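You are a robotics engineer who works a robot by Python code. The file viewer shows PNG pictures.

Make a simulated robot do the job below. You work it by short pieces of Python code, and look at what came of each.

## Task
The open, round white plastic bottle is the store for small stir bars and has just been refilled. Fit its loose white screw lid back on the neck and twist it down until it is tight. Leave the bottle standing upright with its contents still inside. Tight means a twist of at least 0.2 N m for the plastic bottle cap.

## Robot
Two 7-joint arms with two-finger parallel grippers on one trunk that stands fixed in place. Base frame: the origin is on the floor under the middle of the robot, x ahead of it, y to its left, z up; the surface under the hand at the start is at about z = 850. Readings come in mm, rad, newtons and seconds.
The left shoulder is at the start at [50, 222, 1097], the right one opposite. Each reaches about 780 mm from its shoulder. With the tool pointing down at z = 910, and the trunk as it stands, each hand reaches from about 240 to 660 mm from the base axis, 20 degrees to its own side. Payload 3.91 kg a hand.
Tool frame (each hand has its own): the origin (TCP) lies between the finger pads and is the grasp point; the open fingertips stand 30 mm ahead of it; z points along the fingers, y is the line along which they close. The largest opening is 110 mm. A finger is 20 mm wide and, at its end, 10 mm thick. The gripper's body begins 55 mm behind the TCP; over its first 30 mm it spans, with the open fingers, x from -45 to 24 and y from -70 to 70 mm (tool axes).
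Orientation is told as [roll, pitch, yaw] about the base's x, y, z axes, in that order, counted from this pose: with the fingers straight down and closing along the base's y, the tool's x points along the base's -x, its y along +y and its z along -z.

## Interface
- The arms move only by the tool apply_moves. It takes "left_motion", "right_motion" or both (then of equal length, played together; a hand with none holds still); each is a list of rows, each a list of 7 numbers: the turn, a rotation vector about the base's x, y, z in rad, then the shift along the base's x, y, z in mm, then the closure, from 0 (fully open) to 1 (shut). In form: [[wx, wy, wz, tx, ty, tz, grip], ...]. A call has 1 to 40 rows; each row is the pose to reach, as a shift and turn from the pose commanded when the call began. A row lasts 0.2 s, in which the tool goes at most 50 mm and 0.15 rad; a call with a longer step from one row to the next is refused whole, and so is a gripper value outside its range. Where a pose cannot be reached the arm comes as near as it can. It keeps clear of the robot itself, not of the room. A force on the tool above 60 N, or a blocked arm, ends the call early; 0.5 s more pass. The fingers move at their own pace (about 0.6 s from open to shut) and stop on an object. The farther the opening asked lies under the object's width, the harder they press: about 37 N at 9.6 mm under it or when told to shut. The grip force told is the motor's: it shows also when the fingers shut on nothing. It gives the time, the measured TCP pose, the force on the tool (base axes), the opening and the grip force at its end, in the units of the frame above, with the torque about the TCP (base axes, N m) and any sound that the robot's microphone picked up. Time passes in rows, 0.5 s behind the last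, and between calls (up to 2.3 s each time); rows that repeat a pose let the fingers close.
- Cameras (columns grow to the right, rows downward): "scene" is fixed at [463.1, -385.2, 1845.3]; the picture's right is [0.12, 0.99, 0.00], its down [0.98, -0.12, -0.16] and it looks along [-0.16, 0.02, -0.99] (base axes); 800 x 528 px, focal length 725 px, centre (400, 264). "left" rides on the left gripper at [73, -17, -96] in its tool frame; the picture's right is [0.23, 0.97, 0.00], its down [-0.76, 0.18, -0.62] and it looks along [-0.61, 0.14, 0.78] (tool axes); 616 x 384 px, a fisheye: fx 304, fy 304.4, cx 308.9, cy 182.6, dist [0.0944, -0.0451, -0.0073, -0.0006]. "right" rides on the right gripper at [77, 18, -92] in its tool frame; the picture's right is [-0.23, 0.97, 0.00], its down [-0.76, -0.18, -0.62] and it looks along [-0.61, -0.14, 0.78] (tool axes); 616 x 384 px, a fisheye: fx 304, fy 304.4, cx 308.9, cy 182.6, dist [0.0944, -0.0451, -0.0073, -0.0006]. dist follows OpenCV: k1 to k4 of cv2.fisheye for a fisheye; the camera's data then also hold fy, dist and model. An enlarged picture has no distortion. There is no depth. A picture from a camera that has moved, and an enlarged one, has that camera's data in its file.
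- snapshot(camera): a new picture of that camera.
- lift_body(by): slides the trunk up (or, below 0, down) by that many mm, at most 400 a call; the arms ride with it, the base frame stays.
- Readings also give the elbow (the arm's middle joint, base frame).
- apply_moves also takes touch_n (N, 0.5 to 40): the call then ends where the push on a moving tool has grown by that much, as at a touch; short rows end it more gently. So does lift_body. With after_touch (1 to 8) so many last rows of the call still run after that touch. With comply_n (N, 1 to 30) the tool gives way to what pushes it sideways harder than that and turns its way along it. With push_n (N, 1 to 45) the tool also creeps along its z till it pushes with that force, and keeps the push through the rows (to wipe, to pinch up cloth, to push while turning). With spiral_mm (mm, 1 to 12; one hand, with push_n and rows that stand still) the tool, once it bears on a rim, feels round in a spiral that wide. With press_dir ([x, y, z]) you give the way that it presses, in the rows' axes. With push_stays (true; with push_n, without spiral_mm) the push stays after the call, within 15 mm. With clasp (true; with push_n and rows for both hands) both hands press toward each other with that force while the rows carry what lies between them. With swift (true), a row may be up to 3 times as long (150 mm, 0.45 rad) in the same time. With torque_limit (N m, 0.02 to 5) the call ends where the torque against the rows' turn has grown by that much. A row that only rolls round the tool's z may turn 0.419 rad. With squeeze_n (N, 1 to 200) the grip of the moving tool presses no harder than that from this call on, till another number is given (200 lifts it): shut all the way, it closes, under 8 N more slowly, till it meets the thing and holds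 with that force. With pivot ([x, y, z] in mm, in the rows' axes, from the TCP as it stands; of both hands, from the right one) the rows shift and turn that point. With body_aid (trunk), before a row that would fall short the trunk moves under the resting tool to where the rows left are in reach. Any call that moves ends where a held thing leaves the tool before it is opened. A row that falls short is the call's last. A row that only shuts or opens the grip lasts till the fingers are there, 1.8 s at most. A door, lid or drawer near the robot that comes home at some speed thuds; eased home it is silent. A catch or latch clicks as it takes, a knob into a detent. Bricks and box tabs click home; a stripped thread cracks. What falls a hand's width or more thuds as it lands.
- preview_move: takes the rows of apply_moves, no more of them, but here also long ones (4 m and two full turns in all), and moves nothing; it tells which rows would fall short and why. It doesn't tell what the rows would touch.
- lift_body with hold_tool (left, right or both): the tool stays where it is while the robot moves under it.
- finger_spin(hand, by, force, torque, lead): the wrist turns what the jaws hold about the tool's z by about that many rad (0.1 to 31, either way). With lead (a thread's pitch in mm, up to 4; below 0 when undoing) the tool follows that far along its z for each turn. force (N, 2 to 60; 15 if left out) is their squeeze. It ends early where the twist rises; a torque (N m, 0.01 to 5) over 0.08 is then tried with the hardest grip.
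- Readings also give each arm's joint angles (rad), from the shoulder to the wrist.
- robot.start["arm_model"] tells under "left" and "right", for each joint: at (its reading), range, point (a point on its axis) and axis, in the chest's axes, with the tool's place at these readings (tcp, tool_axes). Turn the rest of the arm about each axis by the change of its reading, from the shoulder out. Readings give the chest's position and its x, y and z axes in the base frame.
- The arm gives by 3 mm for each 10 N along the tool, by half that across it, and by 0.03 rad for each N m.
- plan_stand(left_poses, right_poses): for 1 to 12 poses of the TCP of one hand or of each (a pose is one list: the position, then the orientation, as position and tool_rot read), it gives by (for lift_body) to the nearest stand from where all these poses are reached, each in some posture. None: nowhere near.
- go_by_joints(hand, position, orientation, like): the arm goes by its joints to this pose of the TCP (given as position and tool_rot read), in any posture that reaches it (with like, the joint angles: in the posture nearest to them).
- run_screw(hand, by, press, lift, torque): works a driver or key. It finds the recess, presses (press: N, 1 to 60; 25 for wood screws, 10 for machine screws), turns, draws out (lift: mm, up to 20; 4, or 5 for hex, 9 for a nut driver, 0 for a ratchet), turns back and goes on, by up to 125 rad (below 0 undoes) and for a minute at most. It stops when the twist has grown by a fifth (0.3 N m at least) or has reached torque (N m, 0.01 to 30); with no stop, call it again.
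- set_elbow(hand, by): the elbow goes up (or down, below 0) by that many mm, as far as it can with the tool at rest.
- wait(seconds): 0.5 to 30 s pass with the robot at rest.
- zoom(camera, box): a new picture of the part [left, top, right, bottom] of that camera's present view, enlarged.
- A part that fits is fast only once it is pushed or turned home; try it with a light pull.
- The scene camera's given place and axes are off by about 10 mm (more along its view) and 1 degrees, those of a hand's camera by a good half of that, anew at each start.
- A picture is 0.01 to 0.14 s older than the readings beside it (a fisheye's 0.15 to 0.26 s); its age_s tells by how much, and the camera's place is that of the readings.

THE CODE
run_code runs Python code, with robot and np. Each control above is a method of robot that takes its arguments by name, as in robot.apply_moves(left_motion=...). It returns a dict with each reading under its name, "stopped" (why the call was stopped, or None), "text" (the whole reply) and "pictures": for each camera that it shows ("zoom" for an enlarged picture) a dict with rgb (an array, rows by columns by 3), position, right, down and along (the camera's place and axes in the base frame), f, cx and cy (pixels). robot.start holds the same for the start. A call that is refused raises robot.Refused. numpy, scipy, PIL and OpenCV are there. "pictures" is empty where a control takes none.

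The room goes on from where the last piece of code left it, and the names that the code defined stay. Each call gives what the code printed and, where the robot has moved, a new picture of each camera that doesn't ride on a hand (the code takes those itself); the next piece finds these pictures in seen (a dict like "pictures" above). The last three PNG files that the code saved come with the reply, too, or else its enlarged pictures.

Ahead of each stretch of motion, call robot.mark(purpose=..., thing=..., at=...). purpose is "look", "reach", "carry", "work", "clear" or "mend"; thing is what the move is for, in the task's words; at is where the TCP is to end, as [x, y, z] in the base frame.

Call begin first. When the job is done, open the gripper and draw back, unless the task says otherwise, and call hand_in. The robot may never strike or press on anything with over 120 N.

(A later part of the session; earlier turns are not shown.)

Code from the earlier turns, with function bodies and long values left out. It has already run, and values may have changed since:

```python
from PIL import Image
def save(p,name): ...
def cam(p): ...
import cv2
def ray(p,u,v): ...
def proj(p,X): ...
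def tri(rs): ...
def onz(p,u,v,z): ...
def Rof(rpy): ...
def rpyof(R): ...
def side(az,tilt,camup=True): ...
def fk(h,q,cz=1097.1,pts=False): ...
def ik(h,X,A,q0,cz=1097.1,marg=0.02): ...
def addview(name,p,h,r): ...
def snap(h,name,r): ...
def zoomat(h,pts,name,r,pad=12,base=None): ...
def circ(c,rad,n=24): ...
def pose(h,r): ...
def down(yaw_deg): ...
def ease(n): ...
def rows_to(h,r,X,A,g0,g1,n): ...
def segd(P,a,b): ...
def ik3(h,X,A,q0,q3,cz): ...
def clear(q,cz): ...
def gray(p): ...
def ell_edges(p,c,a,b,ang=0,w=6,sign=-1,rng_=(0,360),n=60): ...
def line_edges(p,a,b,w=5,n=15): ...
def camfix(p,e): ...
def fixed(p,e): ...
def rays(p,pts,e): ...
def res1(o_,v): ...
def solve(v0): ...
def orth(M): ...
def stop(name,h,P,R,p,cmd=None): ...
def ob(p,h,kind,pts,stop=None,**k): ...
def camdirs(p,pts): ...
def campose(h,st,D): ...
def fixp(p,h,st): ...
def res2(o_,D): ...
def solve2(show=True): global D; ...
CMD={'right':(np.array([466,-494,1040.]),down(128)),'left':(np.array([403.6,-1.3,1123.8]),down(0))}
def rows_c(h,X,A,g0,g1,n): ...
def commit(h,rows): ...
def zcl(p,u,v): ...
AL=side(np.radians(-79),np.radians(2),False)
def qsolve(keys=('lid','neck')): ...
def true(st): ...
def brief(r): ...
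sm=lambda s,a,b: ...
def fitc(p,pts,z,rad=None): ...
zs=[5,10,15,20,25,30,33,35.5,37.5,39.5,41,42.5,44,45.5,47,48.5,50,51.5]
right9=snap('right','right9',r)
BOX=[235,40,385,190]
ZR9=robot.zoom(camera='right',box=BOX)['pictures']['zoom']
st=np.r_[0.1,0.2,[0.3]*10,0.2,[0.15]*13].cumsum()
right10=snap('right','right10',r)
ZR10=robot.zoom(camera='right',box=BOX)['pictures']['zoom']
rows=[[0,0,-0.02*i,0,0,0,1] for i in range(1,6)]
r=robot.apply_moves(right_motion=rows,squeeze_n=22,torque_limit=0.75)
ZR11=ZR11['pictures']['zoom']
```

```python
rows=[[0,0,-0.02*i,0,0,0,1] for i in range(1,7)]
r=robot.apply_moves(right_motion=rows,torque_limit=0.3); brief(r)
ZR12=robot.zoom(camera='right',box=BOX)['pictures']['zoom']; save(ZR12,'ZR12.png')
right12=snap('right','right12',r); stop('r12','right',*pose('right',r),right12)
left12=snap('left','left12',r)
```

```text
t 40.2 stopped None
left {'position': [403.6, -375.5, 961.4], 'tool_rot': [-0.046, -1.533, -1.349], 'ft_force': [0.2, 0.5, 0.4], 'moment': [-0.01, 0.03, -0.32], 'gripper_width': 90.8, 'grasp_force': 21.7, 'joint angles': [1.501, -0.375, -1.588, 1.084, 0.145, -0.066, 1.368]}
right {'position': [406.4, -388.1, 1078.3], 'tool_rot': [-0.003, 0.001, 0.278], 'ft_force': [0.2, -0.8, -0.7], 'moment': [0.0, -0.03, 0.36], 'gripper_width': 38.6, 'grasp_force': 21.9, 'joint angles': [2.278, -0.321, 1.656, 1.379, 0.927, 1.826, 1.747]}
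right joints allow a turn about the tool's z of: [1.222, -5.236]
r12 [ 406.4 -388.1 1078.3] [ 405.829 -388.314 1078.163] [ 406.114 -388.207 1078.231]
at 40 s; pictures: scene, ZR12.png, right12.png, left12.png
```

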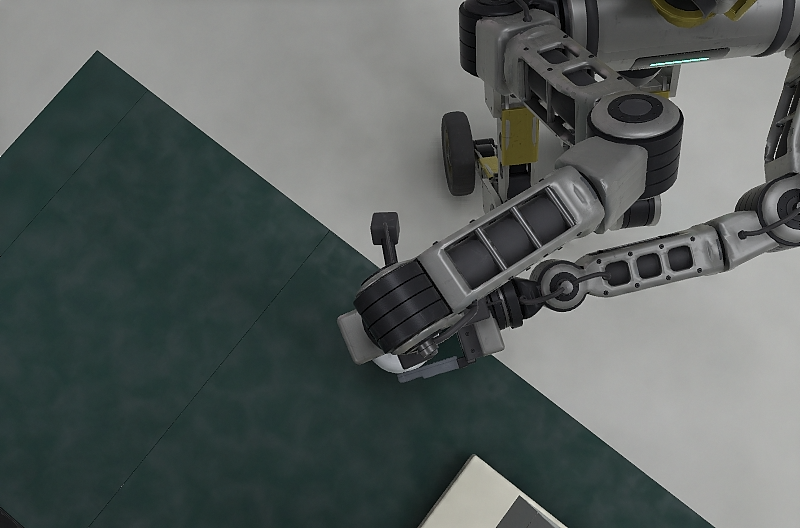

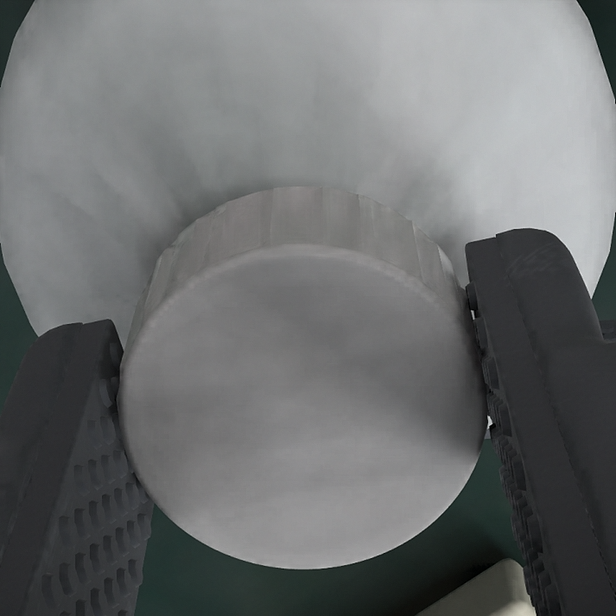

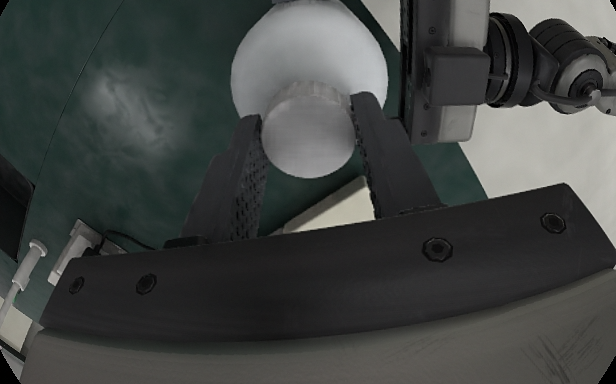

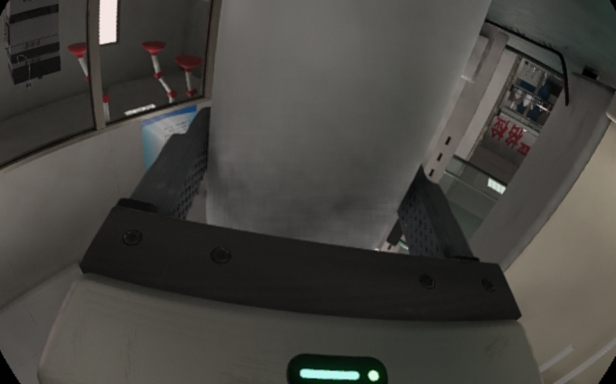

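```python
n=9; dl=-115*AL[:,2]
rr=[[0,0,0,0,0,0,0.42]]+[[0,0,0,0,0,float(65*s),0.42] for s in ease(5)]+[[0,0,0,0,0,65.,0.42]]*0
robot.mark(purpose='clear',thing='white screw lid',at=[406.4,-388.2,1143])
r=robot.apply_moves(right_motion=rr); brief(r)
ll=[[0,0,0,0,0,0,0]]+[[0,0,0,*map(float,dl*s),0] for s in ease(7)]
robot.mark(purpose='clear',thing='white plastic bottle',at=(CMD['left'][0]+dl).tolist())
r=robot.apply_moves(left_motion=ll); brief(r)
left13=snap('left','left13',r); stop('l13','left',*pose('left',r),left13)
right13=snap('right','right13',r); stop('r13','right',*pose('right',r),right13)
ZL13=zoomat('left',np.r_[circ([406.9,-388.3,1030],25),circ([406.9,-388.3,1075],25)],'ZL13',r,base=fixp(left13,'left','l13'))
ZR13=zoomat('right',np.r_[circ([406.9,-388.3,1030],35),circ([406.9,-388.3,1065],30)],'ZR13',r,base=fixp(right13,'right','r13'))
```

```text
t 42.0 stopped None
left {'position': [403.6, -375.7, 961.4], 'tool_rot': [-0.022, -1.534, -1.361], 'ft_force': [-0.1, -0.4, -0.6], 'moment': [0.05, 0.03, 0.04], 'gripper_width': 90.8, 'grasp_force': 21.6, 'joint angles': [1.497, -0.375, -1.585, 1.089, 0.14, -0.084, 1.367]}
right {'position': [405.7, -388.3, 1143.7], 'tool_rot': [-0.003, 0.002, 0.276], 'ft_force': [-0.2, -0.1, -0.3], 'moment': [0.01, 0.01, 0.0], 'gripper_width': 63.5, 'grasp_force': 0.0, 'joint angles': [2.498, -0.197, 1.885, 1.117, 0.707, 1.883, 1.95]}
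right joints allow a turn about the tool's z of: [1.047, -5.236]
t 44.3 stopped None
left {'position': [380.2, -264.6, 965.5], 'tool_rot': [-0.035, -1.533, -1.349], 'ft_force': [-0.3, -0.2, -0.3], 'moment': [0.0, 0.05, 0.01], 'gripper_width': 109.8, 'grasp_force': 0.1, 'joint angles': [1.471, 0.033, -1.552, 1.676, 0.147, -0.264, 1.33]}
right {'position': [405.8, -388.4, 1143.6], 'tool_rot': [-0.003, 0.001, 0.276], 'ft_force': [0.1, 0.2, -0.2], 'moment': [0.01, -0.02, 0.03], 'gripper_width': 63.5, 'grasp_force': 0.0, 'joint angles': [2.496, -0.195, 1.883, 1.117, 0.707, 1.885, 1.948]}
left joints allow a turn about the tool's z of: [3.665, -3.316]
l13 [ 380.2 -264.6  965.5] [ 381.586 -263.812  965.55 ] [ 380.893 -264.206  965.525]
r13 [ 405.8 -388.4 1143.6] [ 407.014 -388.343 1143.153] [ 406.407 -388.371 1143.376]
at 44 s; pictures: scene, right13.png, ZL13.png, ZR13.png
```

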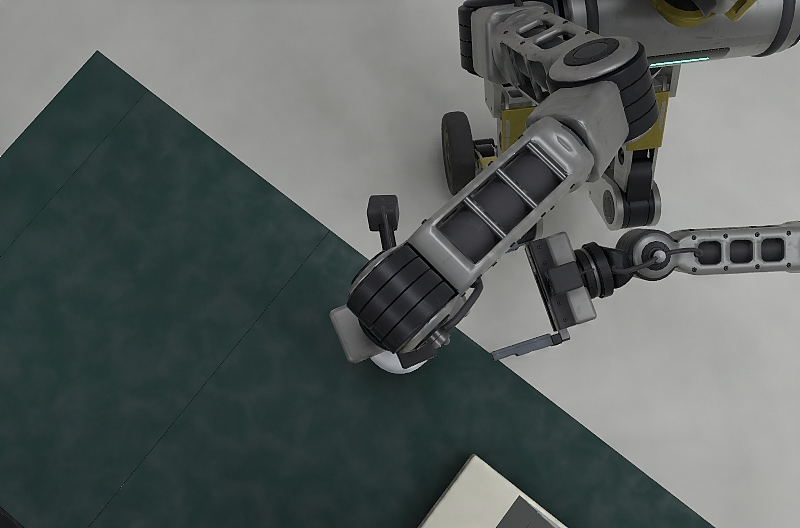

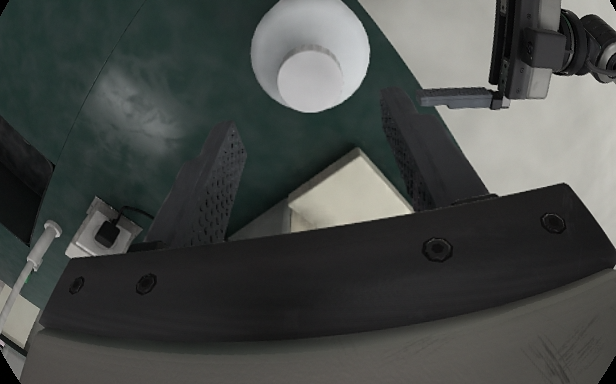

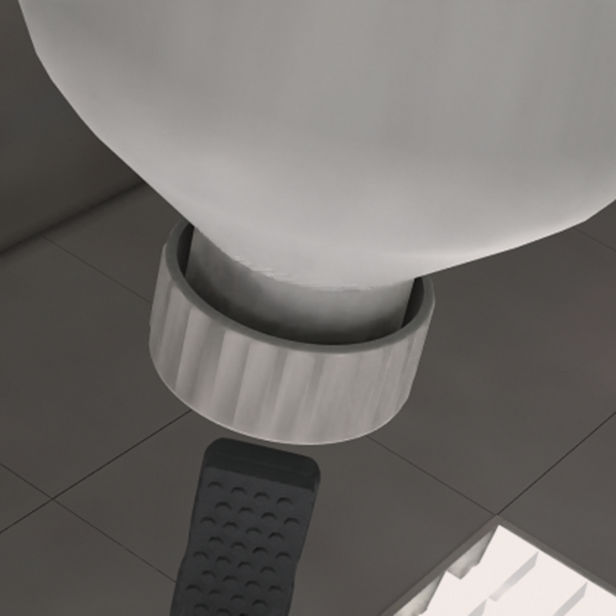

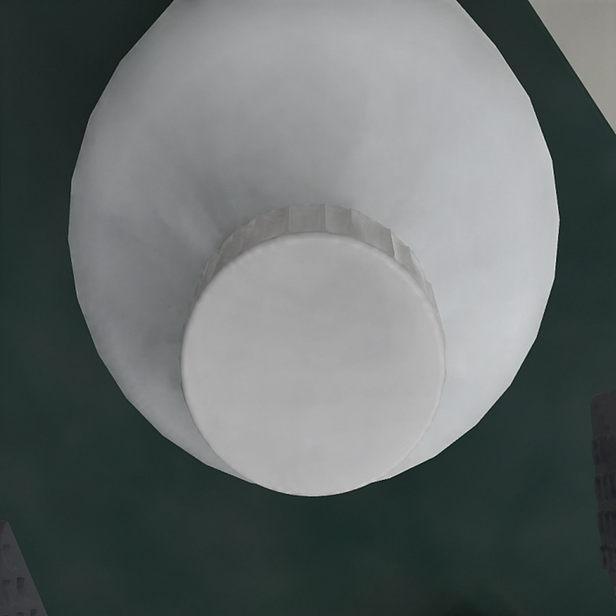

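```python
p=fixp(ZL13,'left','l13'); im=ZL13['rgb'].copy()
for z,col in((1062.2,(255,0,0)),(1046.2,(0,200,0))):
    for u in proj(p,circ([406.7,-388.3,z],19.5,60)): cv2.circle(im,(int(u[0]),int(u[1])),1,col,-1)
Image.fromarray(np.hstack([im[::-1,::-1],cv2.resize(left13['rgb'][::-1,::-1],(988,616))])).save('chk.png')
print(fitc(fixp(ZR13,'right','r13'),ell_edges(ZR13,(314,364),132,132,w=5),1062.2))
```

```text
(array([ 405.897, -387.993,   19.418]), 0.12, 58)
at 44 s; pictures: chk.png
```

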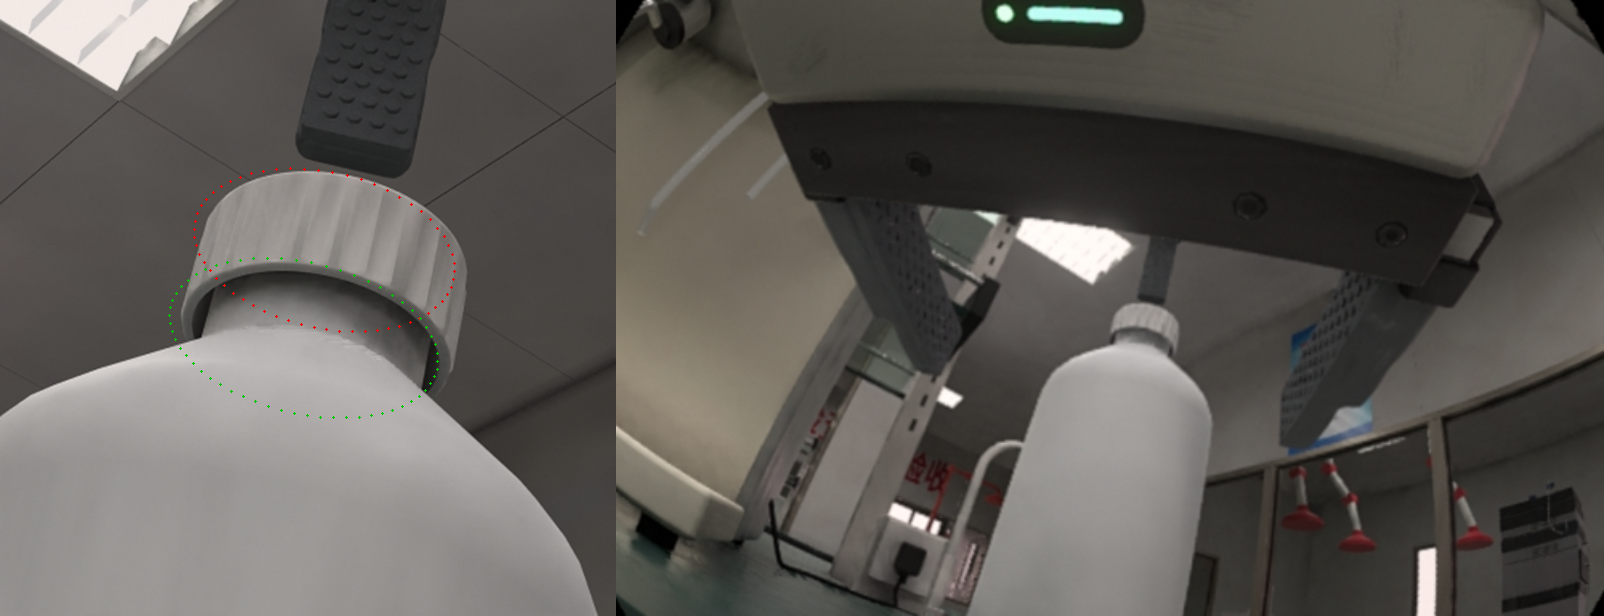

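Request:
hand_in()

```text
Handed in.
```

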